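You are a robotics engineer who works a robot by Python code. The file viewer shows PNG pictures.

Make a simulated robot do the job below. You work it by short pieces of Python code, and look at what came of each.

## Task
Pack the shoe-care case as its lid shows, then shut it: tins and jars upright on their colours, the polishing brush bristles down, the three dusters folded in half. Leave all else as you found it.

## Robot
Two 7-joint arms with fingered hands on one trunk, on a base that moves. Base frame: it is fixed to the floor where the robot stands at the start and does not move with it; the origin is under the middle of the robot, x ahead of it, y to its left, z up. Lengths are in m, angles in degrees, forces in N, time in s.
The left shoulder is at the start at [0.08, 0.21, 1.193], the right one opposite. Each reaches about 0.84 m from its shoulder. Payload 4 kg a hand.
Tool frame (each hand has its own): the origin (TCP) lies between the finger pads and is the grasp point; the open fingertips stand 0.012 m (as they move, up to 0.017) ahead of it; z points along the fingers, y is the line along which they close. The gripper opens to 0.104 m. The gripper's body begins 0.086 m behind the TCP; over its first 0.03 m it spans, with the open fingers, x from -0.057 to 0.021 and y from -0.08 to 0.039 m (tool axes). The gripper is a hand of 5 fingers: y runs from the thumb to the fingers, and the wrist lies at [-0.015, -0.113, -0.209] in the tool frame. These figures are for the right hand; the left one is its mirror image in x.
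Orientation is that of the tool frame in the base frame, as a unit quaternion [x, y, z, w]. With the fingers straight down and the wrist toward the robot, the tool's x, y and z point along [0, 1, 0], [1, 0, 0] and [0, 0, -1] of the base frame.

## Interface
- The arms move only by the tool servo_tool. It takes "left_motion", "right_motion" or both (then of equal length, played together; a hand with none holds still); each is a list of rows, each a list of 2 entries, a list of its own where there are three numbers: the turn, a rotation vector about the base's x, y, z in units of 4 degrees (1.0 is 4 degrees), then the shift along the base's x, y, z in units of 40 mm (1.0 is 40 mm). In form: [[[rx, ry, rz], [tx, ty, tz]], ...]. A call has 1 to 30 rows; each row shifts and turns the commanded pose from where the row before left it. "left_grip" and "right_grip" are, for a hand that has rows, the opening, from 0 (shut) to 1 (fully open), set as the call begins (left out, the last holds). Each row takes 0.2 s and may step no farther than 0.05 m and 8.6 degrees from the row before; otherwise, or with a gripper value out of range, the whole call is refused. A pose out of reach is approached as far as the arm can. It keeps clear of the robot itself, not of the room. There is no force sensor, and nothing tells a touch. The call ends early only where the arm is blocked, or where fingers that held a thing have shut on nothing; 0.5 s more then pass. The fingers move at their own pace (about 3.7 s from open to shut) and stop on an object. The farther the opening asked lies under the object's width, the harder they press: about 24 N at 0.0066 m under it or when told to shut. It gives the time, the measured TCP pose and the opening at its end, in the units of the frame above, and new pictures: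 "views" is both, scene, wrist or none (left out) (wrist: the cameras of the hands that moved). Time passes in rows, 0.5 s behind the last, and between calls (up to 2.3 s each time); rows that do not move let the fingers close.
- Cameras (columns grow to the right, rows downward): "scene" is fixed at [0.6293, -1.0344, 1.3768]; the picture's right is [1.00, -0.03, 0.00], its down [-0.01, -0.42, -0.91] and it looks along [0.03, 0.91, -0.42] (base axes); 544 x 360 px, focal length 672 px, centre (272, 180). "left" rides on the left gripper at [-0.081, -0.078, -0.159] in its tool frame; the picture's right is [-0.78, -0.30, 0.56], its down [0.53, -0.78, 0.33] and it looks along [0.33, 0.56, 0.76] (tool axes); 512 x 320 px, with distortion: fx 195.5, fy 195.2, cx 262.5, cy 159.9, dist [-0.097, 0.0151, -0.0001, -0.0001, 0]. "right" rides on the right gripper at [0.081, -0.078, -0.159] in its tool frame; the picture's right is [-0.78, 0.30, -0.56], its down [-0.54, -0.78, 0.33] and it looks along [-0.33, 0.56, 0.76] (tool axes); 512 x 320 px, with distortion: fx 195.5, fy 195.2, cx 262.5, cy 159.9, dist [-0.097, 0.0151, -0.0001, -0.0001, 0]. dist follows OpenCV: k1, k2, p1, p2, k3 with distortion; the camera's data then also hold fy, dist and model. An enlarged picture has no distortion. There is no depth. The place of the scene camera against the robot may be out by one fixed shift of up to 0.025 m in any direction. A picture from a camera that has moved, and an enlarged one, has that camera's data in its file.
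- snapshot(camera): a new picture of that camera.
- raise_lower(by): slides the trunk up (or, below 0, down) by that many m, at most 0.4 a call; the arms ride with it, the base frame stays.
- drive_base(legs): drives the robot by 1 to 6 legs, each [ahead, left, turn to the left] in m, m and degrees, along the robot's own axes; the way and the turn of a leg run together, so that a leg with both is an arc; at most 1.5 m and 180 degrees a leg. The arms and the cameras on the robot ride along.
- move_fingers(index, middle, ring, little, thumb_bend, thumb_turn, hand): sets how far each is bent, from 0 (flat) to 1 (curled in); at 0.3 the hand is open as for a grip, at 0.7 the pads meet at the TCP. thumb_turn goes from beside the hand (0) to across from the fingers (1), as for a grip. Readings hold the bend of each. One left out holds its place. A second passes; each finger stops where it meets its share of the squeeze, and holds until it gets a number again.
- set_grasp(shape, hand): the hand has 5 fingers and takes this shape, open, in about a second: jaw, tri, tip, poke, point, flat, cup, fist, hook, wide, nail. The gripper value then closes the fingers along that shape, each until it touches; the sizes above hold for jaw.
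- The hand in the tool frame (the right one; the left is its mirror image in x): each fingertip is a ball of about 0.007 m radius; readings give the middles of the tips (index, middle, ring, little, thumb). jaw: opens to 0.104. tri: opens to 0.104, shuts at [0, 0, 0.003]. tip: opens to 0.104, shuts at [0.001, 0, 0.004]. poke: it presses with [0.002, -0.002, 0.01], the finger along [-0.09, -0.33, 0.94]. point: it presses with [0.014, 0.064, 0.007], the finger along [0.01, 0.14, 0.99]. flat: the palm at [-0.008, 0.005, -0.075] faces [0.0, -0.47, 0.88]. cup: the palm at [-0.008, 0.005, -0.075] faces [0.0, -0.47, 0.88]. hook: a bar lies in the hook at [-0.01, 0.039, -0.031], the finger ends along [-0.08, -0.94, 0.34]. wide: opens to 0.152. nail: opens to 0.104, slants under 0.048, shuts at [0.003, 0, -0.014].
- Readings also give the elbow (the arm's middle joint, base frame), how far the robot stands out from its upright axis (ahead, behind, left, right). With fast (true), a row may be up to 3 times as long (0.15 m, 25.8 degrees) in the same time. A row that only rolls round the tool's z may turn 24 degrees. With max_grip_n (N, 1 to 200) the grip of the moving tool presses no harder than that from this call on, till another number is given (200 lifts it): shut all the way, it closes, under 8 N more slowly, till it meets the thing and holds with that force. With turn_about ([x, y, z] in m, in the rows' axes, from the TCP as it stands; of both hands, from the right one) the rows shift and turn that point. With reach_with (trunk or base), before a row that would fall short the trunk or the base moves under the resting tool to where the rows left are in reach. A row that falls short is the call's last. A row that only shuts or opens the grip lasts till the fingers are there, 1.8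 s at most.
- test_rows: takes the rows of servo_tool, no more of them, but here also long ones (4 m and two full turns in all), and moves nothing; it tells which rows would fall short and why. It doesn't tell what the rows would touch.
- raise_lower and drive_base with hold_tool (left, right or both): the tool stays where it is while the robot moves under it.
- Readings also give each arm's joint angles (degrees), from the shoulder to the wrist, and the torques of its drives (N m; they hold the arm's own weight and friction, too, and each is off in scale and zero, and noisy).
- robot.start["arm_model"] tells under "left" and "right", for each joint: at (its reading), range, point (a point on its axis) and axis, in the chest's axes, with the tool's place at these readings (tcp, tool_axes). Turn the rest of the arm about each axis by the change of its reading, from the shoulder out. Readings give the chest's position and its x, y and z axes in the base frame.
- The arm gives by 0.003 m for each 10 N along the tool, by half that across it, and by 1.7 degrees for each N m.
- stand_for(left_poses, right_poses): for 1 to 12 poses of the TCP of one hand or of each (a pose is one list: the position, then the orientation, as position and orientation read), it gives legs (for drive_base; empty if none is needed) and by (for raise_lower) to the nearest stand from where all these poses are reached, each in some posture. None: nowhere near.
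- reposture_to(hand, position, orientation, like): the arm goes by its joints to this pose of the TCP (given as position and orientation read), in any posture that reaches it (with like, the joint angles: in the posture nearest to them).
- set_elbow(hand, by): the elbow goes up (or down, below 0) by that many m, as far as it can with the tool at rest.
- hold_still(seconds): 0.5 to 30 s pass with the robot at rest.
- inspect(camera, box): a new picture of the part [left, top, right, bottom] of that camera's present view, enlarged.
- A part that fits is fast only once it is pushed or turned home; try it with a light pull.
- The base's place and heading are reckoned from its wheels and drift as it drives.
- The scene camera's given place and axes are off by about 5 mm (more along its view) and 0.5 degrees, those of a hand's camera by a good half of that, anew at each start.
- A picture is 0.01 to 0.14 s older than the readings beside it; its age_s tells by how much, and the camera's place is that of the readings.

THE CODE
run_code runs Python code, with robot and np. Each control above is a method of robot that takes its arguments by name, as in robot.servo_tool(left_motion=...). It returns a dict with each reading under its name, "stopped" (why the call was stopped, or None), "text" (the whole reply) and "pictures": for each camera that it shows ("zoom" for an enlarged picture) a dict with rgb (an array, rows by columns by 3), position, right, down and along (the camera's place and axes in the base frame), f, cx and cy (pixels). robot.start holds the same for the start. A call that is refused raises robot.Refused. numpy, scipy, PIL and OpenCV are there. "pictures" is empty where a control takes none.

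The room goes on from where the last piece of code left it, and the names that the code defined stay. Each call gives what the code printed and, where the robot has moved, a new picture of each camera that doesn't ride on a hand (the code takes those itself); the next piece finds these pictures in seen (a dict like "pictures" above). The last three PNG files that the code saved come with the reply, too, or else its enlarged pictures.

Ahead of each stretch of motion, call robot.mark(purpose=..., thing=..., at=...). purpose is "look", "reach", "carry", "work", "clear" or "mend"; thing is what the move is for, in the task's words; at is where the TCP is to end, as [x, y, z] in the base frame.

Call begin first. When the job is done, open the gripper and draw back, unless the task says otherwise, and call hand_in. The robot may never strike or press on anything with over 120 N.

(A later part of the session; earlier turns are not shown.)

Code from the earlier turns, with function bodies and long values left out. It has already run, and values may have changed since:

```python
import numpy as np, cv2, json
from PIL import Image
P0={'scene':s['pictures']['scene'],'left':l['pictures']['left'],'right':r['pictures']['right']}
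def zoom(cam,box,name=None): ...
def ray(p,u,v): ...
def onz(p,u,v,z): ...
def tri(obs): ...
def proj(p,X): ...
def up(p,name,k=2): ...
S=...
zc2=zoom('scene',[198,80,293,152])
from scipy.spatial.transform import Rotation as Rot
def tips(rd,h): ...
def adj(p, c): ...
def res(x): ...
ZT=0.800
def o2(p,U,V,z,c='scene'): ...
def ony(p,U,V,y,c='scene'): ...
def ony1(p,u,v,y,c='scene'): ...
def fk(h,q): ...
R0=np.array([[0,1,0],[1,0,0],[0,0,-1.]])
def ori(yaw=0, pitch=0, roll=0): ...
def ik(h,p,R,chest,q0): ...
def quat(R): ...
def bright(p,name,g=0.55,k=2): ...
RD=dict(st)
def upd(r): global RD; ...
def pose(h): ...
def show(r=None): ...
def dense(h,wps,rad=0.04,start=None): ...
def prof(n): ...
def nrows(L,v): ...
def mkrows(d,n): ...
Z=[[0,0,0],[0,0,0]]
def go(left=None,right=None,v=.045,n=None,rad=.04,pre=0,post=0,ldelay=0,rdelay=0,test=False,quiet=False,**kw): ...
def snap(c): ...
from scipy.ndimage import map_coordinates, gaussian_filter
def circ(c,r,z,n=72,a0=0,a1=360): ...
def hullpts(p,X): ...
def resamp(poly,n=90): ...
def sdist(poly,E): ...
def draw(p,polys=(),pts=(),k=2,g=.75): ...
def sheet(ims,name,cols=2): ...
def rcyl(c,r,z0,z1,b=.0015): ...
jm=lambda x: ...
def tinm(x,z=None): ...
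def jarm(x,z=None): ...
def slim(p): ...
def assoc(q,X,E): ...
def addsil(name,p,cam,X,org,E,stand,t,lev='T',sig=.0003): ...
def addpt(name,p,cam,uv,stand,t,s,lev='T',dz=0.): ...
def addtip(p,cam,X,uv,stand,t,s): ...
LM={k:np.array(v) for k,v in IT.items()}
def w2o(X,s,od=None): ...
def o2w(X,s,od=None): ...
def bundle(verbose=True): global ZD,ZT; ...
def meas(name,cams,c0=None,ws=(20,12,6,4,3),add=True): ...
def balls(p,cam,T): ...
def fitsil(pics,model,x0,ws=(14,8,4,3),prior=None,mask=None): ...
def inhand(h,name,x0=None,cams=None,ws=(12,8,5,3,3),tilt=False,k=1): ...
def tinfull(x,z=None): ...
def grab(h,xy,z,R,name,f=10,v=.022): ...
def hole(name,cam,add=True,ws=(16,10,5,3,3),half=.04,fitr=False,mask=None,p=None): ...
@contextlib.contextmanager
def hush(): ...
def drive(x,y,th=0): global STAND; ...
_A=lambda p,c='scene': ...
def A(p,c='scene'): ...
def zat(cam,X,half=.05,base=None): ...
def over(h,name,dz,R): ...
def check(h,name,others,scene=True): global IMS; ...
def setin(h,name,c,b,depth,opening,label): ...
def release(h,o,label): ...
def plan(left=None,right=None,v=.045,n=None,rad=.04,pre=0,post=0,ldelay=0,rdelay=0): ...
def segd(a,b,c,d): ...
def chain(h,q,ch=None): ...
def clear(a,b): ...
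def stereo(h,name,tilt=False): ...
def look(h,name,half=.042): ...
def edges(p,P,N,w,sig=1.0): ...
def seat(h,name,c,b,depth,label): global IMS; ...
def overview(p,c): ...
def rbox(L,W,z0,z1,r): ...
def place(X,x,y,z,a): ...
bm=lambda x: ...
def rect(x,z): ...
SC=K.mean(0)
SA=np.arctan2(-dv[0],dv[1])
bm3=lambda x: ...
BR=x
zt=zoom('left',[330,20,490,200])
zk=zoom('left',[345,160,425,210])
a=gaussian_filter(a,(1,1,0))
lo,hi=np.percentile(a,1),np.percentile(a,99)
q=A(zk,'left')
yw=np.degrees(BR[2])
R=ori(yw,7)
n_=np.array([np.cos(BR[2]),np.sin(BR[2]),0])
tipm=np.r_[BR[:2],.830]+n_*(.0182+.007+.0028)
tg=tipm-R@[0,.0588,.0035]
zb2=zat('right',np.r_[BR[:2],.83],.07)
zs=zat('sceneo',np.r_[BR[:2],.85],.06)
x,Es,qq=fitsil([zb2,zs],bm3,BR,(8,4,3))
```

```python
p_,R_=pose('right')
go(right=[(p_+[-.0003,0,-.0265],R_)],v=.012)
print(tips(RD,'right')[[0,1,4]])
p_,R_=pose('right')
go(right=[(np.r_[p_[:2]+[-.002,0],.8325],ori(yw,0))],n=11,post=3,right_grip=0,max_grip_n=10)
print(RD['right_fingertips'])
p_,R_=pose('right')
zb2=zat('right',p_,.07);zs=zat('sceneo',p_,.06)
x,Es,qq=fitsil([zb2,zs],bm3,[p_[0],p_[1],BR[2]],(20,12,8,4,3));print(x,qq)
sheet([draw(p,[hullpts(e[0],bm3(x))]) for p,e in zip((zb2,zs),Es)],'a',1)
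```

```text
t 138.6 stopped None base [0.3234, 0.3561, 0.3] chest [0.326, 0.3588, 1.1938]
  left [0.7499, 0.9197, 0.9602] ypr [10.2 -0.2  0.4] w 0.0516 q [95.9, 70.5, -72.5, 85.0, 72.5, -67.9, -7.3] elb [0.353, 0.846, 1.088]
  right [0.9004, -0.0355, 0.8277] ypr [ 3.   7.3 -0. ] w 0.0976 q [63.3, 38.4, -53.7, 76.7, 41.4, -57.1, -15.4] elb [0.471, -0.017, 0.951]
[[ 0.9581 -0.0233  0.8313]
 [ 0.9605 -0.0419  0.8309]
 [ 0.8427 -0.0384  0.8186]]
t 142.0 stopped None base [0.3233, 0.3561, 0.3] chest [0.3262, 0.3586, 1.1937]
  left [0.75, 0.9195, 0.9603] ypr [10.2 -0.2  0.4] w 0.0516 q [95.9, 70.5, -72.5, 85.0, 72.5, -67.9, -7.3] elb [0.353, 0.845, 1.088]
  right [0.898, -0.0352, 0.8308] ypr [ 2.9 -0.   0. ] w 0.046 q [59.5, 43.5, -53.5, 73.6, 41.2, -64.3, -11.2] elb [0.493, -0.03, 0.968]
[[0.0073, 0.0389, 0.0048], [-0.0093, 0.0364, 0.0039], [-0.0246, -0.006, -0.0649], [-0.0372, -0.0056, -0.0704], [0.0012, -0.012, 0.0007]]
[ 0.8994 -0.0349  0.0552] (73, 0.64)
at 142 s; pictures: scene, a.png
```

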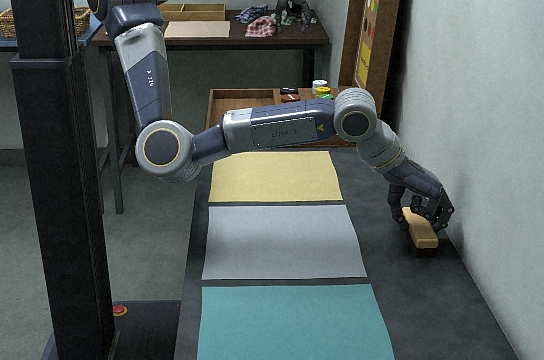

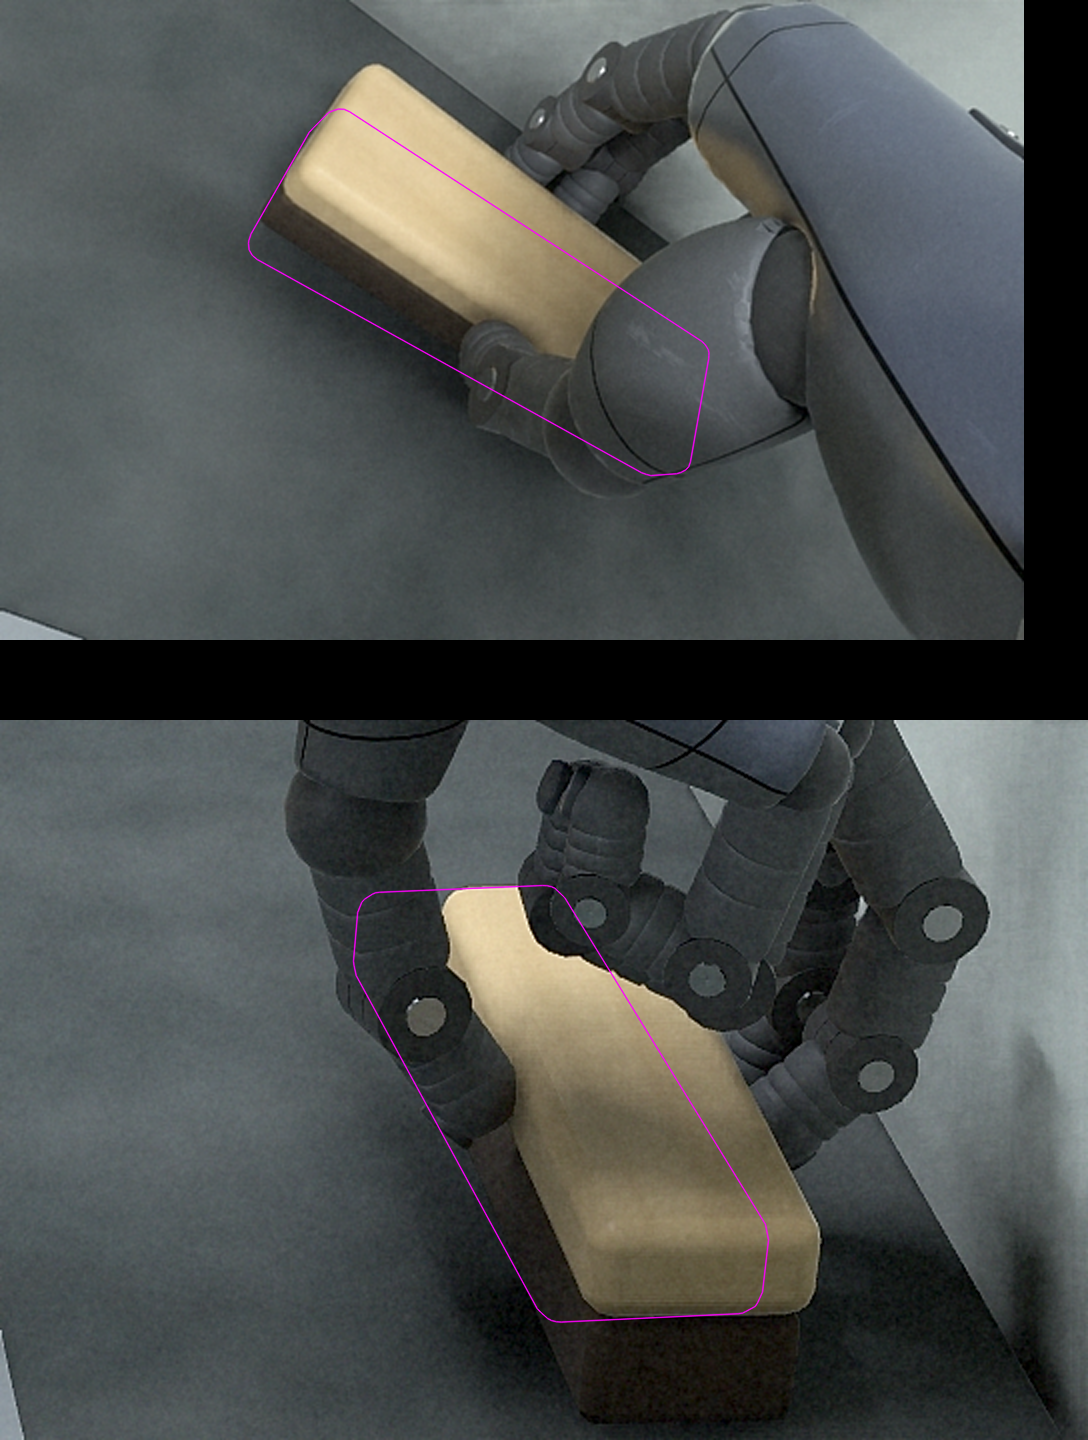

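```python
upd(robot.servo_tool(right_motion=[Z],right_grip=0,max_grip_n=10));print(RD['t'],RD['right_width'],RD['right_fingertips'],RD['right_bend'],RD['right_position'])
def brushfit(x0,ws=(20,12,8,4,3),cams=('right','sceneo')):
    p_,R_=pose('right');Rl=R_@R0.T;B=rbox(.1202,.0364,.018,.0354,.004)
    m=lambda x:p_+(B@Rot.from_rotvec(x[3:6]).as_matrix().T+x[:3])@Rl.T
    ps=[zat(c,p_+[0,0,-.01],.07 if c=='right' else .05) for c in cams]
    x,Es,qq=fitsil(ps,m,x0,ws,prior=[.005,.003,.002,.03,.03,.05]);print('brush in hand',x[:3],np.degrees(x[3:]),qq)
    sheet([draw(p,[hullpts(e[0],m(x))],[e[1]]) for p,e in zip(ps,Es)],'a',1);return x
GB=brushfit([.012,0,ZT-pose('right')[0][2],0,0,-.08])
```

```text
142.6 0.0408 [[0.007, 0.0367, 0.0038], [-0.0087, 0.0349, 0.0037], [-0.0247, -0.0042, -0.0661], [-0.0372, -0.0056, -0.0704], [0.0012, -0.012, 0.0007]] [0.47, 0.48, 1.0, 1.0, 0.64, 1.0] [0.8981, -0.035, 0.8314]
brush in hand [ 0.0127 -0.0006 -0.0294] [-0.0219 -0.578  -3.9587] (137, 0.84)
at 143 s; pictures: scene, a.png
```

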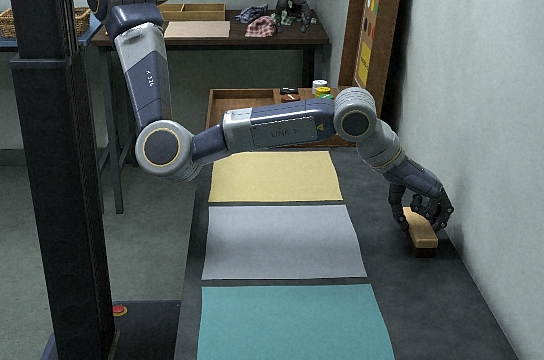

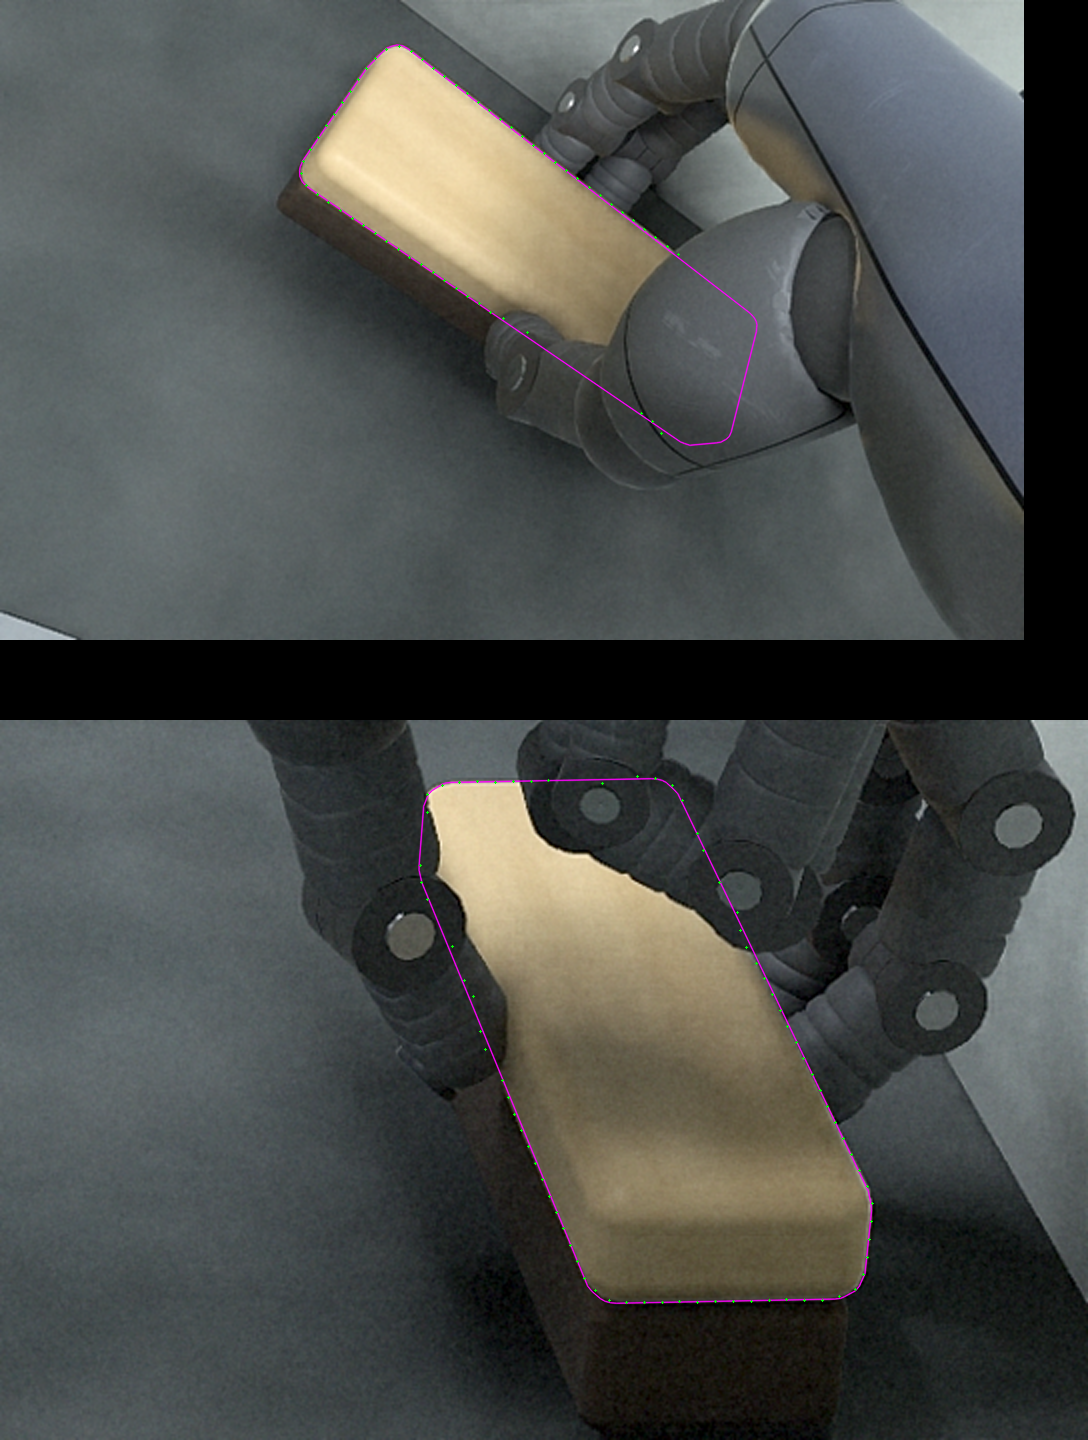

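```python
p_,R_=pose('right')
robot.mark(purpose='carry',thing='polishing brush',at=[round(SC[0]-.012,3),round(SC[1],3),.852])
go(right=[(p_+[-.002,0,.012],R_),(p_+[-.015,.012,.04],R_)],v=.014,pre=1)
print(RD['right_fingertips']);GB=brushfit(GB)
```

```text
t 144.3 stopped None base [0.3233, 0.3561, 0.3] chest [0.3261, 0.3587, 1.1937]
  left [0.75, 0.9195, 0.9603] ypr [10.2 -0.2  0.4] w 0.0516 q [95.9, 70.5, -72.5, 85.0, 72.5, -67.9, -7.3] elb [0.353, 0.846, 1.088]
  right [0.883, -0.0235, 0.8717] ypr [ 2.8  0.2 -0. ] w 0.0408 q [61.1, 44.2, -52.7, 82.1, 40.5, -71.7, -7.4] elb [0.489, -0.034, 0.97]
[[0.007, 0.0367, 0.0038], [-0.0087, 0.0349, 0.0037], [-0.0247, -0.0042, -0.0661], [-0.0372, -0.0056, -0.0704], [0.0008, -0.012, 0.0016]]
brush in hand [ 0.0131 -0.0006 -0.0301] [ 0.3432 -1.0748 -3.6941] (141, 0.82)
at 144 s; pictures: scene, a.png
```

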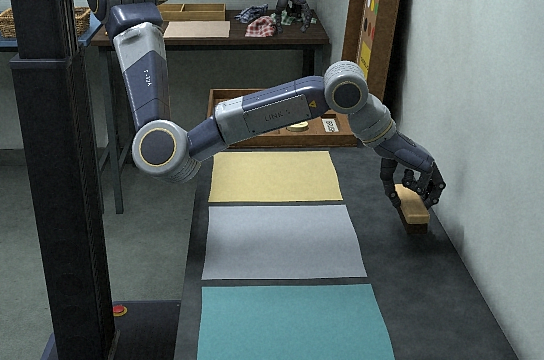

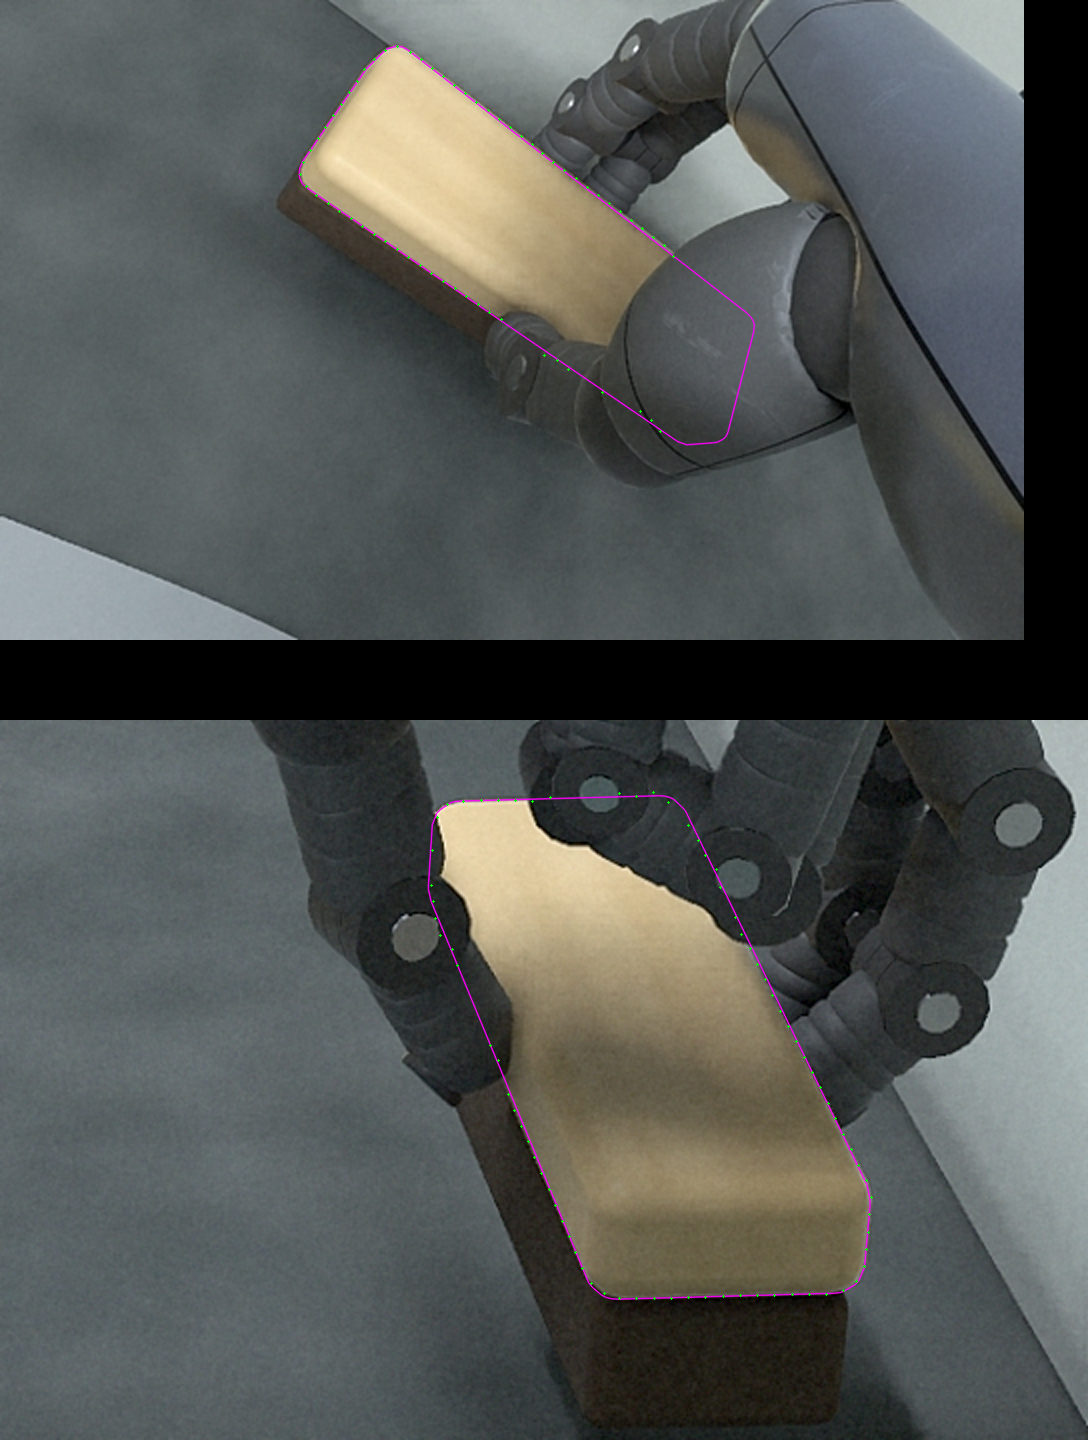

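```python
R=ori(np.degrees(SA*.5+.0075-GB[5]));tg=np.r_[SC[:2],ZD+.009]-(R@R0.T)@GB[:3];print(tg)
w=[((.80,.20,.905),R),((.79,.42,.905),R),(tg+[-.002,-.004,.025],R),(tg,R)]
tt=go(right=w,test=True);assert 'every row' in tt['text']
go(right=w,v=.04)
GB=brushfit(GB,ws=(10,6,4,3))
p_,R_=pose('right');Rl=R_@R0.T;bc=p_+Rl@GB[:3];print('err',SC[:2]-bc[:2],'gap',bc[2]-ZD,'ang',np.degrees(Rot.from_matrix(Rl@Rot.from_rotvec(GB[3:]).as_matrix()).as_rotvec()))
sl=rect([SC[0],SC[1],SA,.1236,.0415],ZD);br=p_+(rect([0,0,0,.116,.032],0)@Rot.from_rotvec(GB[3:]).as_matrix().T+GB[:3])@Rl.T
ps=[zat('right',SC,.07),zat('sceneo',SC+[0,0,.01],.04)]
sheet([draw(p,[proj(A(p,p['cam']),sl),proj(A(p,p['cam']),br)]) for p in ps],'a',1)
```

```text
[0.8041 0.4792 0.8715]
15 rows: every row is in reach
right fingertips at the last pose, as now bent (base frame): [[0.841, 0.49, 0.867], [0.84, 0.473, 0.867], [0.803, 0.454, 0.937], [0.802, 0.442, 0.941], [0.793, 0.479, 0.869]]
t 148.4 stopped None base [0.3233, 0.3561, 0.3] chest [0.3264, 0.3603, 1.1929]
  left [0.75, 0.9201, 0.9599] ypr [10.2 -0.2  0.3] w 0.0516 q [96.0, 70.6, -72.5, 85.3, 72.5, -68.1, -7.1] elb [0.353, 0.846, 1.088]
  right [0.804, 0.4793, 0.8712] ypr [ 4.5 -0.2  0. ] w 0.0408 q [-11.1, 49.2, -60.3, 80.5, 8.7, -90.2, 64.8] elb [0.625, 0.175, 0.989]
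brush in hand [ 0.0127 -0.0003 -0.0285] [ 0.6863 -1.0709 -3.7289] (140, 0.84)
err [ 0.0006 -0.0004] gap 0.010214479554544798 ang [ 0.722  -0.8812  0.7281]
at 148 s; pictures: scene, a.png
```

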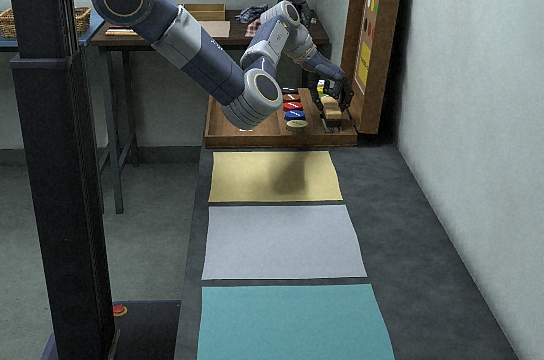

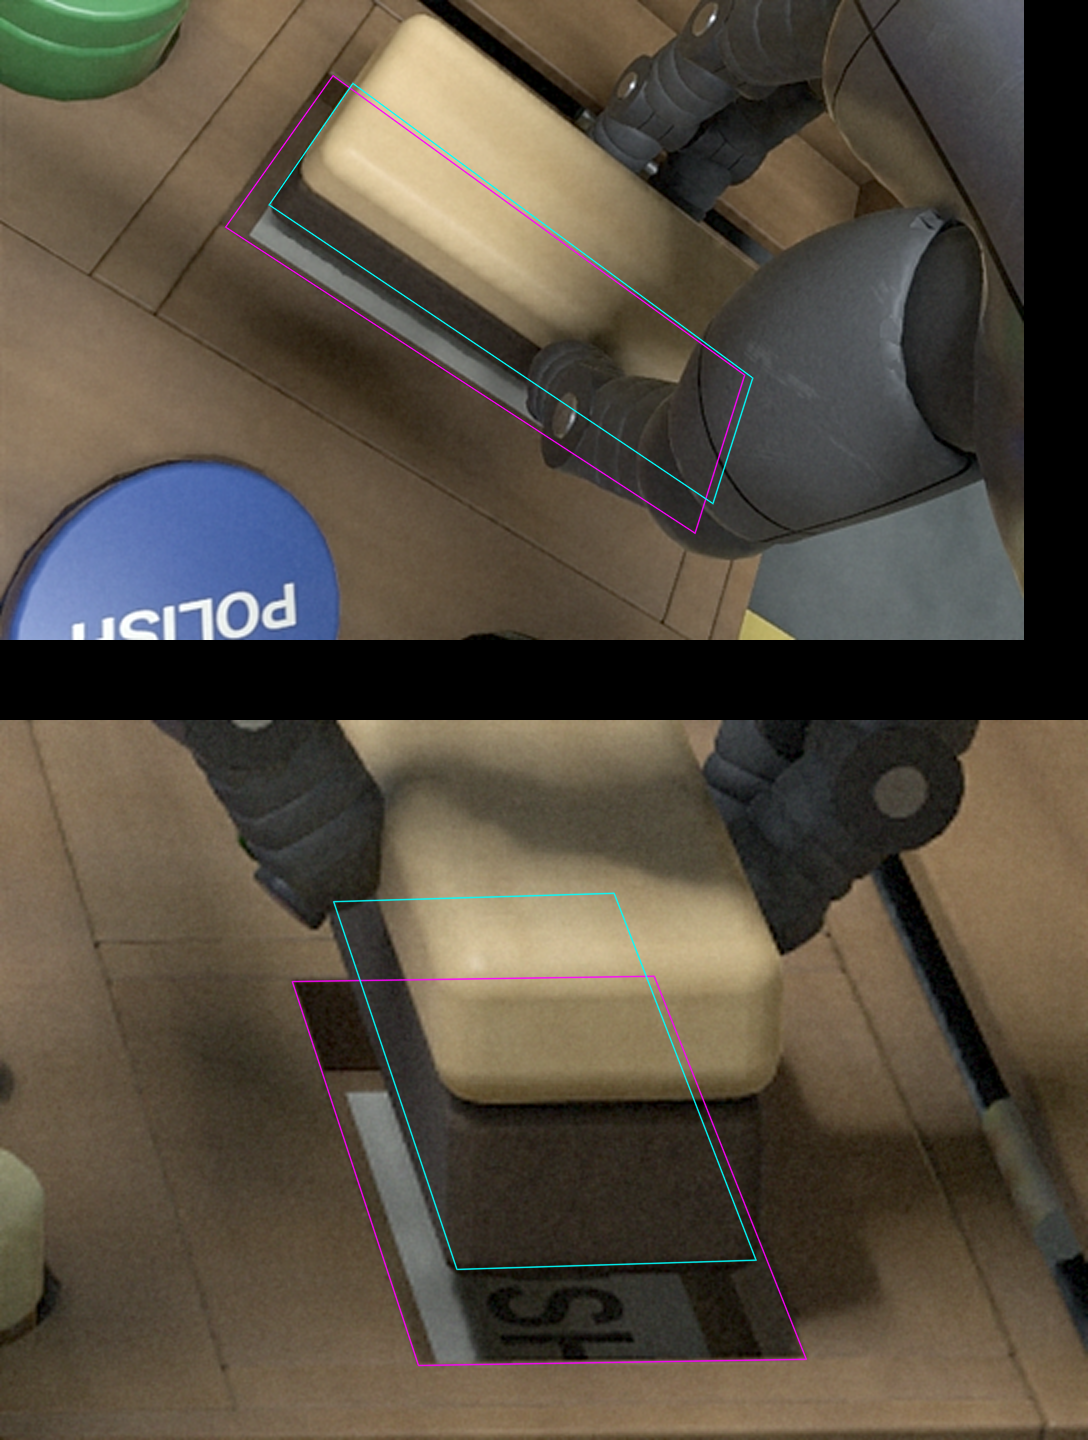

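```python
p_,R_=pose('right')
go(right=[(p_+[.0005,-.0003,-.0202],R_)],v=.008)
g=brushfit(GB,ws=(8,5,3));assert np.abs(g[:3]-GB[:3]).max()<.0015
release('right',.73,'polishing brush')
p_,R_=pose('right')
go(right=[(p_+[0,0,.045],R_),((.785,.445,.925),ori(2))],v=.04)
za=zat('scene',np.r_[LM['h_red']+[.04,-.03],ZD],.075);up(za,'b')
pr_=snap('right');up(pr_,'c')
```

```text
t 149.7 stopped None base [0.3233, 0.3561, 0.3] chest [0.3263, 0.3603, 1.1929]
  left [0.75, 0.9201, 0.96] ypr [10.2 -0.2  0.3] w 0.0516 q [96.0, 70.6, -72.5, 85.3, 72.5, -68.1, -7.1] elb [0.353, 0.846, 1.088]
  right [0.8048, 0.4784, 0.8515] ypr [ 4.5 -0.2  0. ] w 0.0408 q [-10.7, 47.2, -61.1, 79.0, 7.2, -87.4, 65.2] elb [0.618, 0.172, 0.982]
brush in hand [ 0.0127 -0.0004 -0.0284] [ 0.1709 -0.753  -3.6675] (144, 0.83)
opened 0.0784 151.2
t 152.7 stopped None base [0.3233, 0.3561, 0.3] chest [0.3263, 0.3602, 1.1928]
  left [0.7501, 0.9202, 0.9599] ypr [10.2 -0.2  0.3] w 0.0516 q [95.9, 70.6, -72.5, 85.2, 72.5, -68.1, -7.1] elb [0.353, 0.846, 1.088]
  right [0.7856, 0.4454, 0.9247] ypr [1.9 0.  0.2] w 0.078 q [-7.3, 50.5, -58.5, 92.2, 10.0, -102.1, 64.1] elb [0.63, 0.162, 0.994]
at 153 s; pictures: scene, a.png, b.png, c.png
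```

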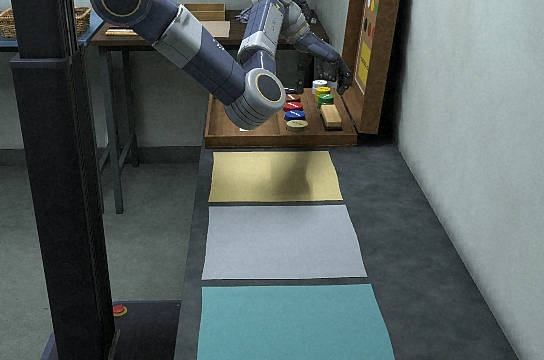

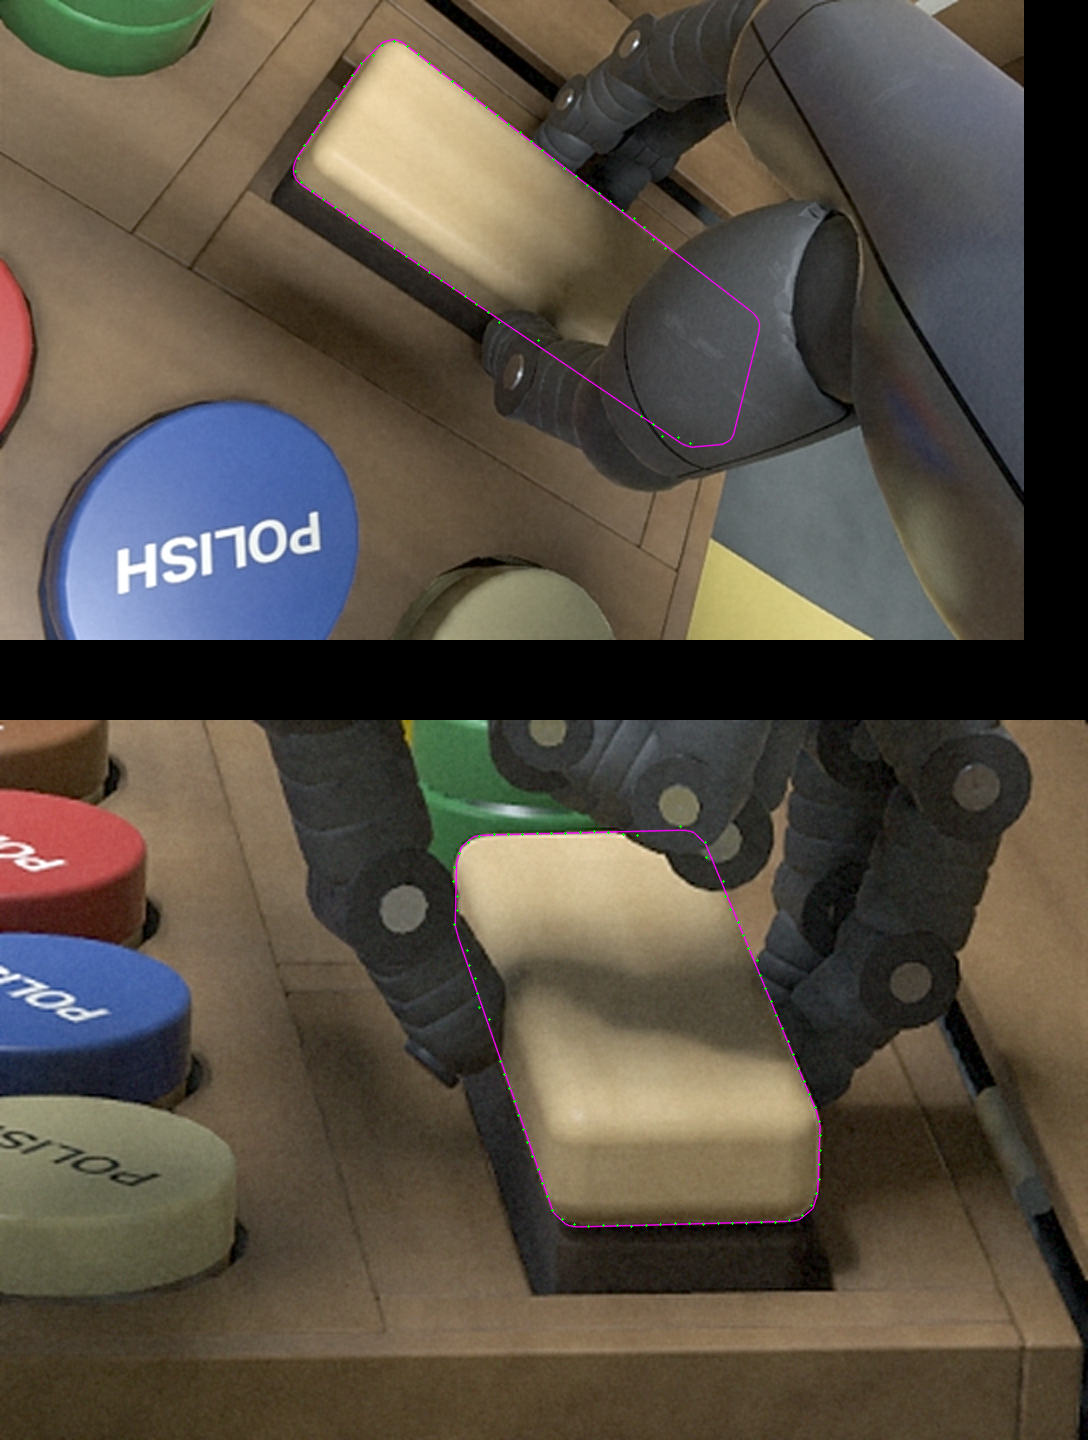

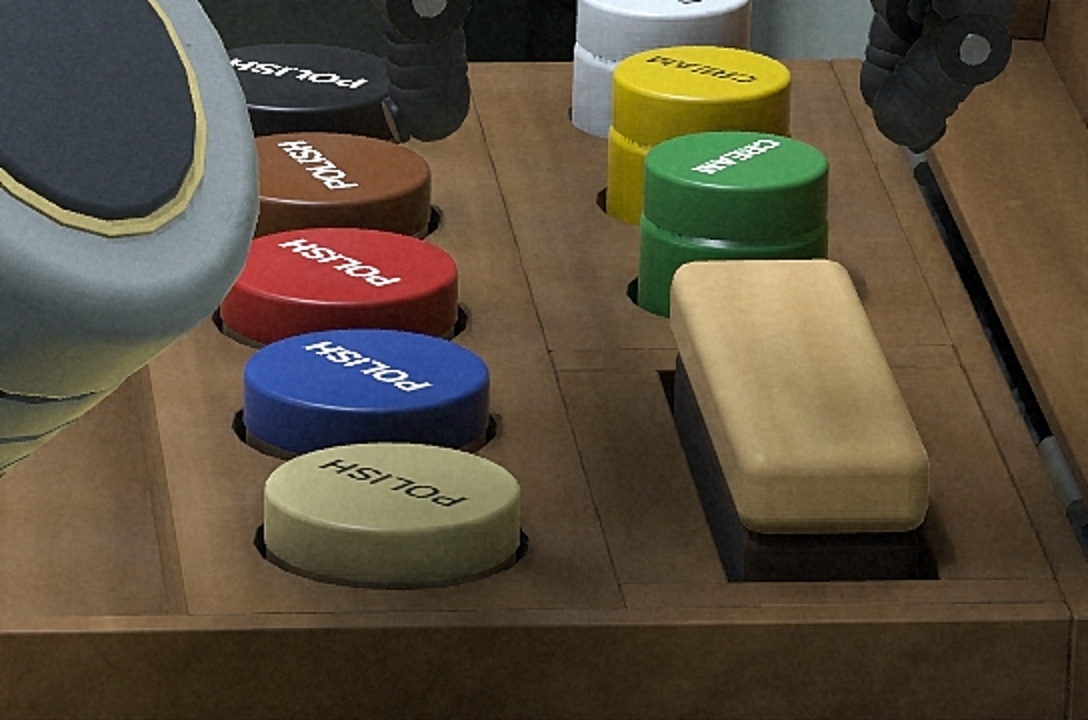

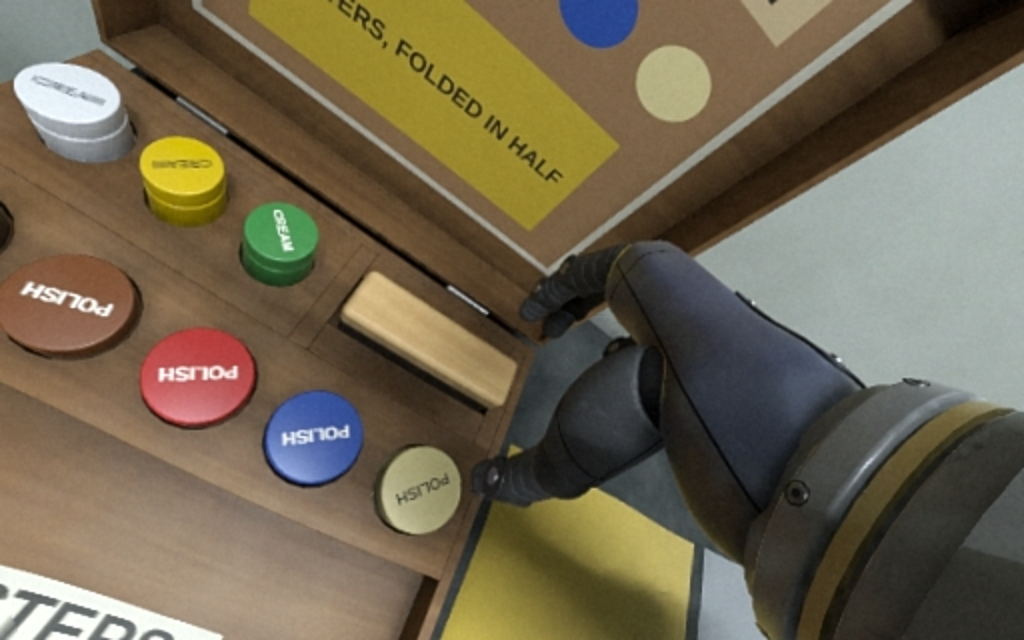

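```python
z1=zoom('scene',[290,145,380,290]);up(z1,'a')
z2=zoom('scene',[195,255,255,300]);up(z2,'b')
def oriH(h,pitch=0,lean=0,yaw=0):
    # lean>0: wrist leans outward about the closing axis
    return ori(yaw,pitch,lean if h=='right' else -lean)
print((oriH('right',0,10)@[0,0,-.2]),(oriH('left',0,10)@[0,0,-.2]))
qo=np.array([50,45,-65,100,20,-80,30.])
for bx in(.05,.12,.18):
  for cz in(1.193,1.26):
    ch=np.array([bx+.005,.41,cz]);print('base',bx,cz)
    for nm,x_,yc,z_,pt in(('pick',.675,.25,.812,0),('lift',.69,.25,.96,10),('over',.70,.575,.95,15),('lay',.565,.575,.825,35)):
        out=[];cs=[]
        for h,sg in(('left',1),('right',-1)):
            q,e=ik(h,np.array([x_,yc+sg*.1,z_]),oriH(h,pt,10),ch,qo);cl=chain(h,q,ch);cs.append(cl);out.append((h[0],round(e,2),int(q[3]),int(q[5]),cl['el'].round(2).tolist()))
        print('  ',nm,out,round(clear(*cs),3))
```

```text
[ 0.     -0.0347  0.197 ] [0.     0.0347 0.197 ]
base 0.05 1.193
   pick [('l', np.float64(0.0), 55, -58, [0.37, 0.63, 1.01]), ('r', np.float64(0.0), 67, -56, [0.27, 0.05, 0.97])] 0.036
   lift [('l', np.float64(0.0), 70, -71, [0.39, 0.64, 1.04]), ('r', np.float64(0.0), 82, -66, [0.29, 0.02, 1.01])] 0.036
   over [('l', np.float64(0.0), 82, -58, [0.27, 0.8, 0.99]), ('r', np.float64(0.0), 70, -66, [0.39, 0.18, 1.03])] 0.036
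   lay [('l', np.float64(0.0), 98, -8, [0.07, 0.8, 0.96]), ('r', np.float64(0.0), 85, -60, [0.26, 0.14, 0.93])] 0.036
base 0.05 1.26
   pick [('l', np.float64(0.0), 44, -47, [0.36, 0.62, 1.06]), ('r', np.float64(0.0), 58, -46, [0.26, 0.06, 1.03])] 0.036
   lift [('l', np.float64(0.0), 66, -63, [0.37, 0.64, 1.08]), ('r', np.float64(0.0), 78, -56, [0.26, 0.03, 1.05])] 0.036
   over [('l', np.float64(0.0), 77, -48, [0.25, 0.79, 1.04]), ('r', np.float64(0.0), 65, -58, [0.37, 0.18, 1.07])] 0.036
   lay [('l', np.float64(0.0), 85, 2, [0.07, 0.78, 1.01]), ('r', np.float64(0.0), 72, -59, [0.27, 0.15, 1.0])] 0.036
base 0.12 1.193
   pick [('l', np.float64(0.0), 73, -67, [0.4, 0.65, 0.97]), ('r', np.float64(0.0), 85, -62, [0.27, 0.05, 0.94])] 0.036
   lift [('l', np.float64(0.0), 86, -81, [0.44, 0.66, 1.02]), ('r', np.float64(0.0), 99, -72, [0.3, 0.02, 0.98])] 0.036
   over [('l', np.float64(0.0), 99, -64, [0.29, 0.8, 0.96]), ('r', np.float64(0.0), 86, -76, [0.43, 0.17, 1.0])] 0.036
   lay [('l', np.float64(0.0), 107, -21, [0.12, 0.87, 1.05]), ('r', np.float64(0.0), 94, -71, [0.31, 0.13, 0.92])] 0.036
base 0.12 1.26
   pick [('l', np.float64(0.0), 64, -57, [0.39, 0.65, 1.03]), ('r', np.float64(0.0), 76, -51, [0.26, 0.06, 1.0])] 0.036
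   lift [('l', np.float64(0.0), 83, -73, [0.42, 0.66, 1.05]), ('r', np.float64(0.0), 95, -63, [0.27, 0.04, 1.02])] 0.036
   over [('l', np.float64(0.0), 94, -54, [0.26, 0.78, 1.01]), ('r', np.float64(0.0), 81, -67, [0.41, 0.16, 1.04])] 0.036
   lay [('l', np.float64(0.0), 93, -52, [0.16, 0.51, 0.99]), ('r', np.float64(0.0), 81, -69, [0.32, 0.13, 0.99])] 0.036
base 0.18 1.193
   pick [('l', np.float64(0.0), 86, -74, [0.43, 0.66, 0.95]), ('r', np.float64(0.0), 98, -67, [0.28, 0.08, 0.92])] 0.036
   lift [('l', np.float64(0.0), 98, -90, [0.49, 0.66, 1.0]), ('r', np.float64(0.0), 111, -78, [0.32, 0.03, 0.95])] 0.036
   over [('l', np.float64(0.0), 111, -70, [0.3, 0.78, 0.94]), ('r', np.float64(0.0), 98, -85, [0.47, 0.16, 0.98])] 0.036
   lay [('l', np.float64(2.57), 112, -26, [0.18, 0.89, 1.1]), ('r', np.float64(0.0), 98, -48, [0.18, 0.18, 0.91])] 0.046
base 0.18 1.26
   pick [('l', np.float64(0.0), 77, -63, [0.41, 0.66, 1.0]), ('r', np.float64(0.0), 89, -56, [0.26, 0.09, 0.98])] 0.036
   lift [('l', np.float64(0.0), 95, -80, [0.45, 0.67, 1.03]), ('r', np.float64(0.0), 107, -68, [0.28, 0.07, 0.99])] 0.036
   over [('l', np.float64(0.0), 106, -60, [0.27, 0.74, 0.98]), ('r', np.float64(0.0), 93, -75, [0.44, 0.16, 1.02])] 0.036
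   lay [('l', np.float64(0.0), 98, -65, [0.21, 0.47, 1.0]), ('r', np.float64(0.0), 85, -46, [0.19, 0.18, 0.97])] 0.036
at 153 s; pictures: a.png, b.png
```

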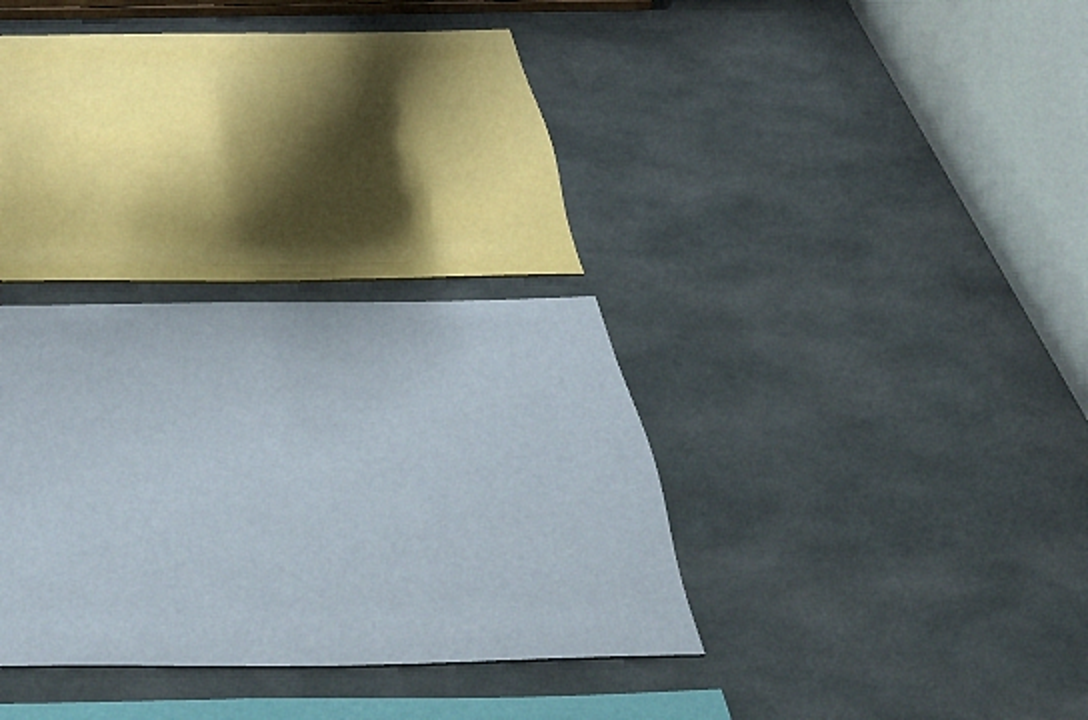

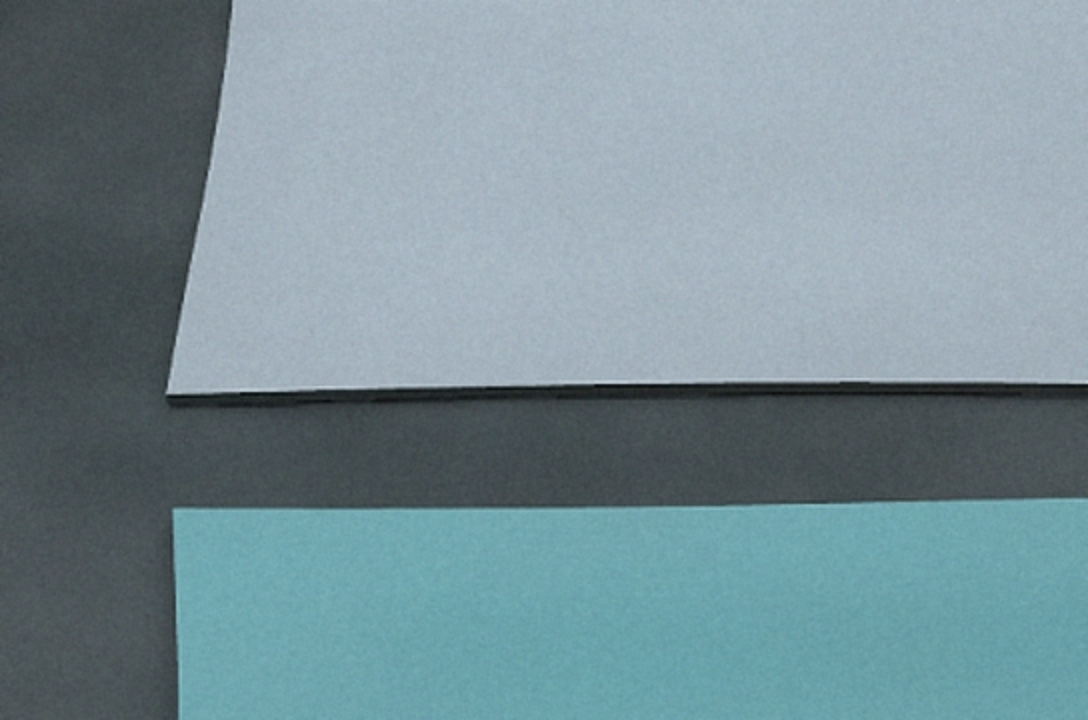

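```python
robot.mark(purpose='reach',thing='yellow duster',at=[.673,.35,.812])
drive(.10,.45,.3)
upd(robot.set_grasp(shape='tip',hand='right'));upd(robot.set_grasp(shape='tip',hand='left'))
print(RD['right_fingertips'],RD['left_fingertips'])
pl_=snap('left');pr_=snap('right');up(pl_,'a');up(pr_,'b')
```

```text
t 155.1 stopped None base [0.0999, 0.4513, 0.5] chest [0.1016, 0.4514, 1.1928]
  left [0.526, 1.0105, 0.9598] ypr [10.2  0.   0.2] w 0.0516 q [96.0, 70.5, -72.4, 85.3, 72.5, -68.0, -7.1] elb [0.129, 0.936, 1.087]
  right [0.5611, 0.5361, 0.9251] ypr [1.9 0.  0.2] w 0.078 q [-7.4, 50.6, -58.5, 92.2, 10.1, -102.1, 64.0] elb [0.406, 0.253, 0.994]
[[0.0002, 0.0587, 0.0024], [-0.0092, -0.0038, -0.0463], [-0.0251, -0.0067, -0.0557], [-0.0362, -0.0073, -0.0619], [0.0006, -0.0592, 0.0016]] [[-0.001, 0.0586, 0.0018], [0.0094, -0.0034, -0.0426], [0.0242, -0.0068, -0.0553], [0.0365, -0.0081, -0.0619], [-0.0001, -0.0597, 0.0008]]
at 157 s; pictures: scene, a.png, b.png
```

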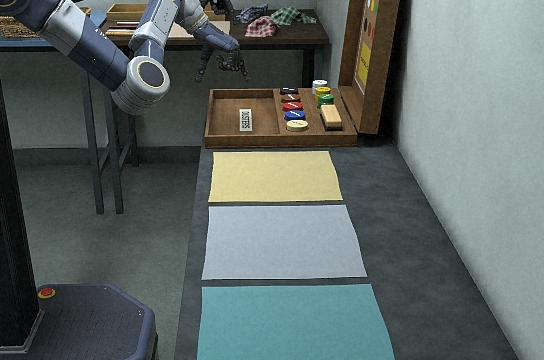

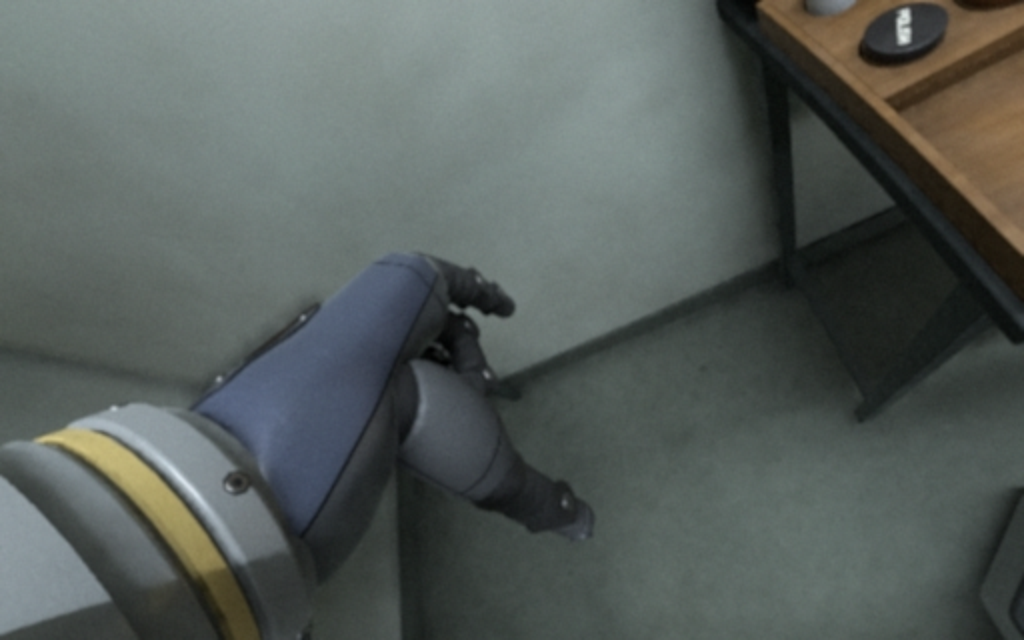

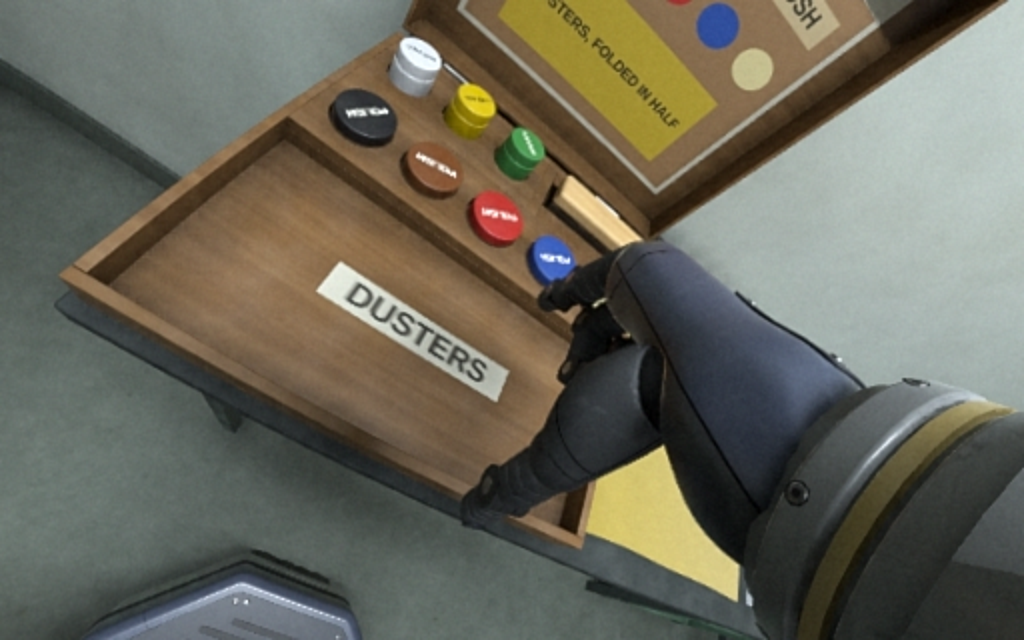

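```python
q=A(pr_,'right')
print('tray',[onz(q,u/2,v/2,ZD).round(4) for u,v in((288,118),(86,273),(578,534))])
qs=A(zc2,'sceneo');print('tray scene',[onz(qs,u/2,v/2,ZD).round(4) for u,v in((820,96),(221,102),(172,552),(891,541))])
qs=A(P0['scene'],'sceneo');DY={k:onz(qs,S[k][0]/2,S[k][1]/2,.802) for k in S};print(DY)
cx=np.mean([DY[k][0] for k in('y00','y01','y10','y11')]);y0=(DY['y00'][1]+DY['y10'][1])/2;y1=(DY['y01'][1]+DY['y11'][1])/2;print(cx,y0,y1)
RL=oriH('left',0,10);RR=oriH('right',0,10)
wl=[((.60,.62,.94),oriH('left',0,6,4)),((.66,.40,.905),RL),((cx,y1-.025,.86),RL)]
wr=[((.62,.33,.92),oriH('right',0,6)),((cx,y0+.04,.89),RR),((cx,y0+.025,.86),RR)]
tt=go(left=wl,right=wr,test=True);assert 'every row' in tt['text']
go(left=wl,right=wr,left_grip=.5,right_grip=.5)
print(tips(RD,'left')[[0,4]],tips(RD,'right')[[0,4]])
pl_=snap('left');pr_=snap('right');up(pl_,'a');up(pr_,'b')
```

```text
tray [array([0.6867, 0.7457, 0.8324]), array([0.5235, 0.7452, 0.8324]), array([0.5289, 0.4004, 0.8324])]
tray scene [array([0.6882, 0.7481, 0.8324]), array([0.5233, 0.7482, 0.8324]), array([0.5277, 0.4037, 0.8324]), array([0.6922, 0.4051, 0.8324])]
{'g00': array([ 0.5443, -0.1454,  0.802 ]), 'g10': array([ 0.8043, -0.1458,  0.802 ]), 'g01': array([0.5431, 0.1093, 0.802 ]), 'g11': array([0.8048, 0.1046, 0.802 ]), 't01': array([ 0.5463, -0.1663,  0.802 ]), 't11': array([ 0.8078, -0.167 ,  0.802 ]), 'y00': array([0.5414, 0.1242, 0.802 ]), 'y10': array([0.8006, 0.124 , 0.802 ]), 'y01': array([0.5396, 0.3794, 0.802 ]), 'y11': array([0.801 , 0.3735, 0.802 ])}
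0.670616083916964 0.1240652740060012 0.37644932152699606
18 rows: every row is in reach
left fingertips at the last pose, as now bent (base frame): [[0.728, 0.35, 0.858], [0.667, 0.369, 0.904], [0.663, 0.386, 0.91], [0.662, 0.399, 0.914], [0.61, 0.351, 0.858]]
right fingertips at the last pose, as now bent (base frame): [[0.728, 0.15, 0.858], [0.666, 0.132, 0.904], [0.663, 0.115, 0.91], [0.662, 0.103, 0.914], [0.611, 0.15, 0.858]]
t 164.2 stopped None base [0.0999, 0.4513, 0.5] chest [0.1028, 0.4482, 1.1926]
  left [0.6707, 0.3516, 0.8602] ypr [ -0.1   0.2 -10. ] w 0.0516 q [0.6, 62.6, -77.7, 69.1, 28.3, -68.0, 74.4] elb [0.442, 0.683, 1.051]
  right [0.6704, 0.1496, 0.8596] ypr [-0.1 -0.   9.9] w 0.052 q [51.7, 37.9, -46.9, 84.1, 37.2, -72.4, 2.6] elb [0.277, 0.095, 0.948]
[[0.7038 0.3511 0.8572]
 [0.6367 0.3513 0.8575]] [[0.703  0.1506 0.8563]
 [0.6364 0.1505 0.8571]]
at 164 s; pictures: scene, a.png, b.png
```

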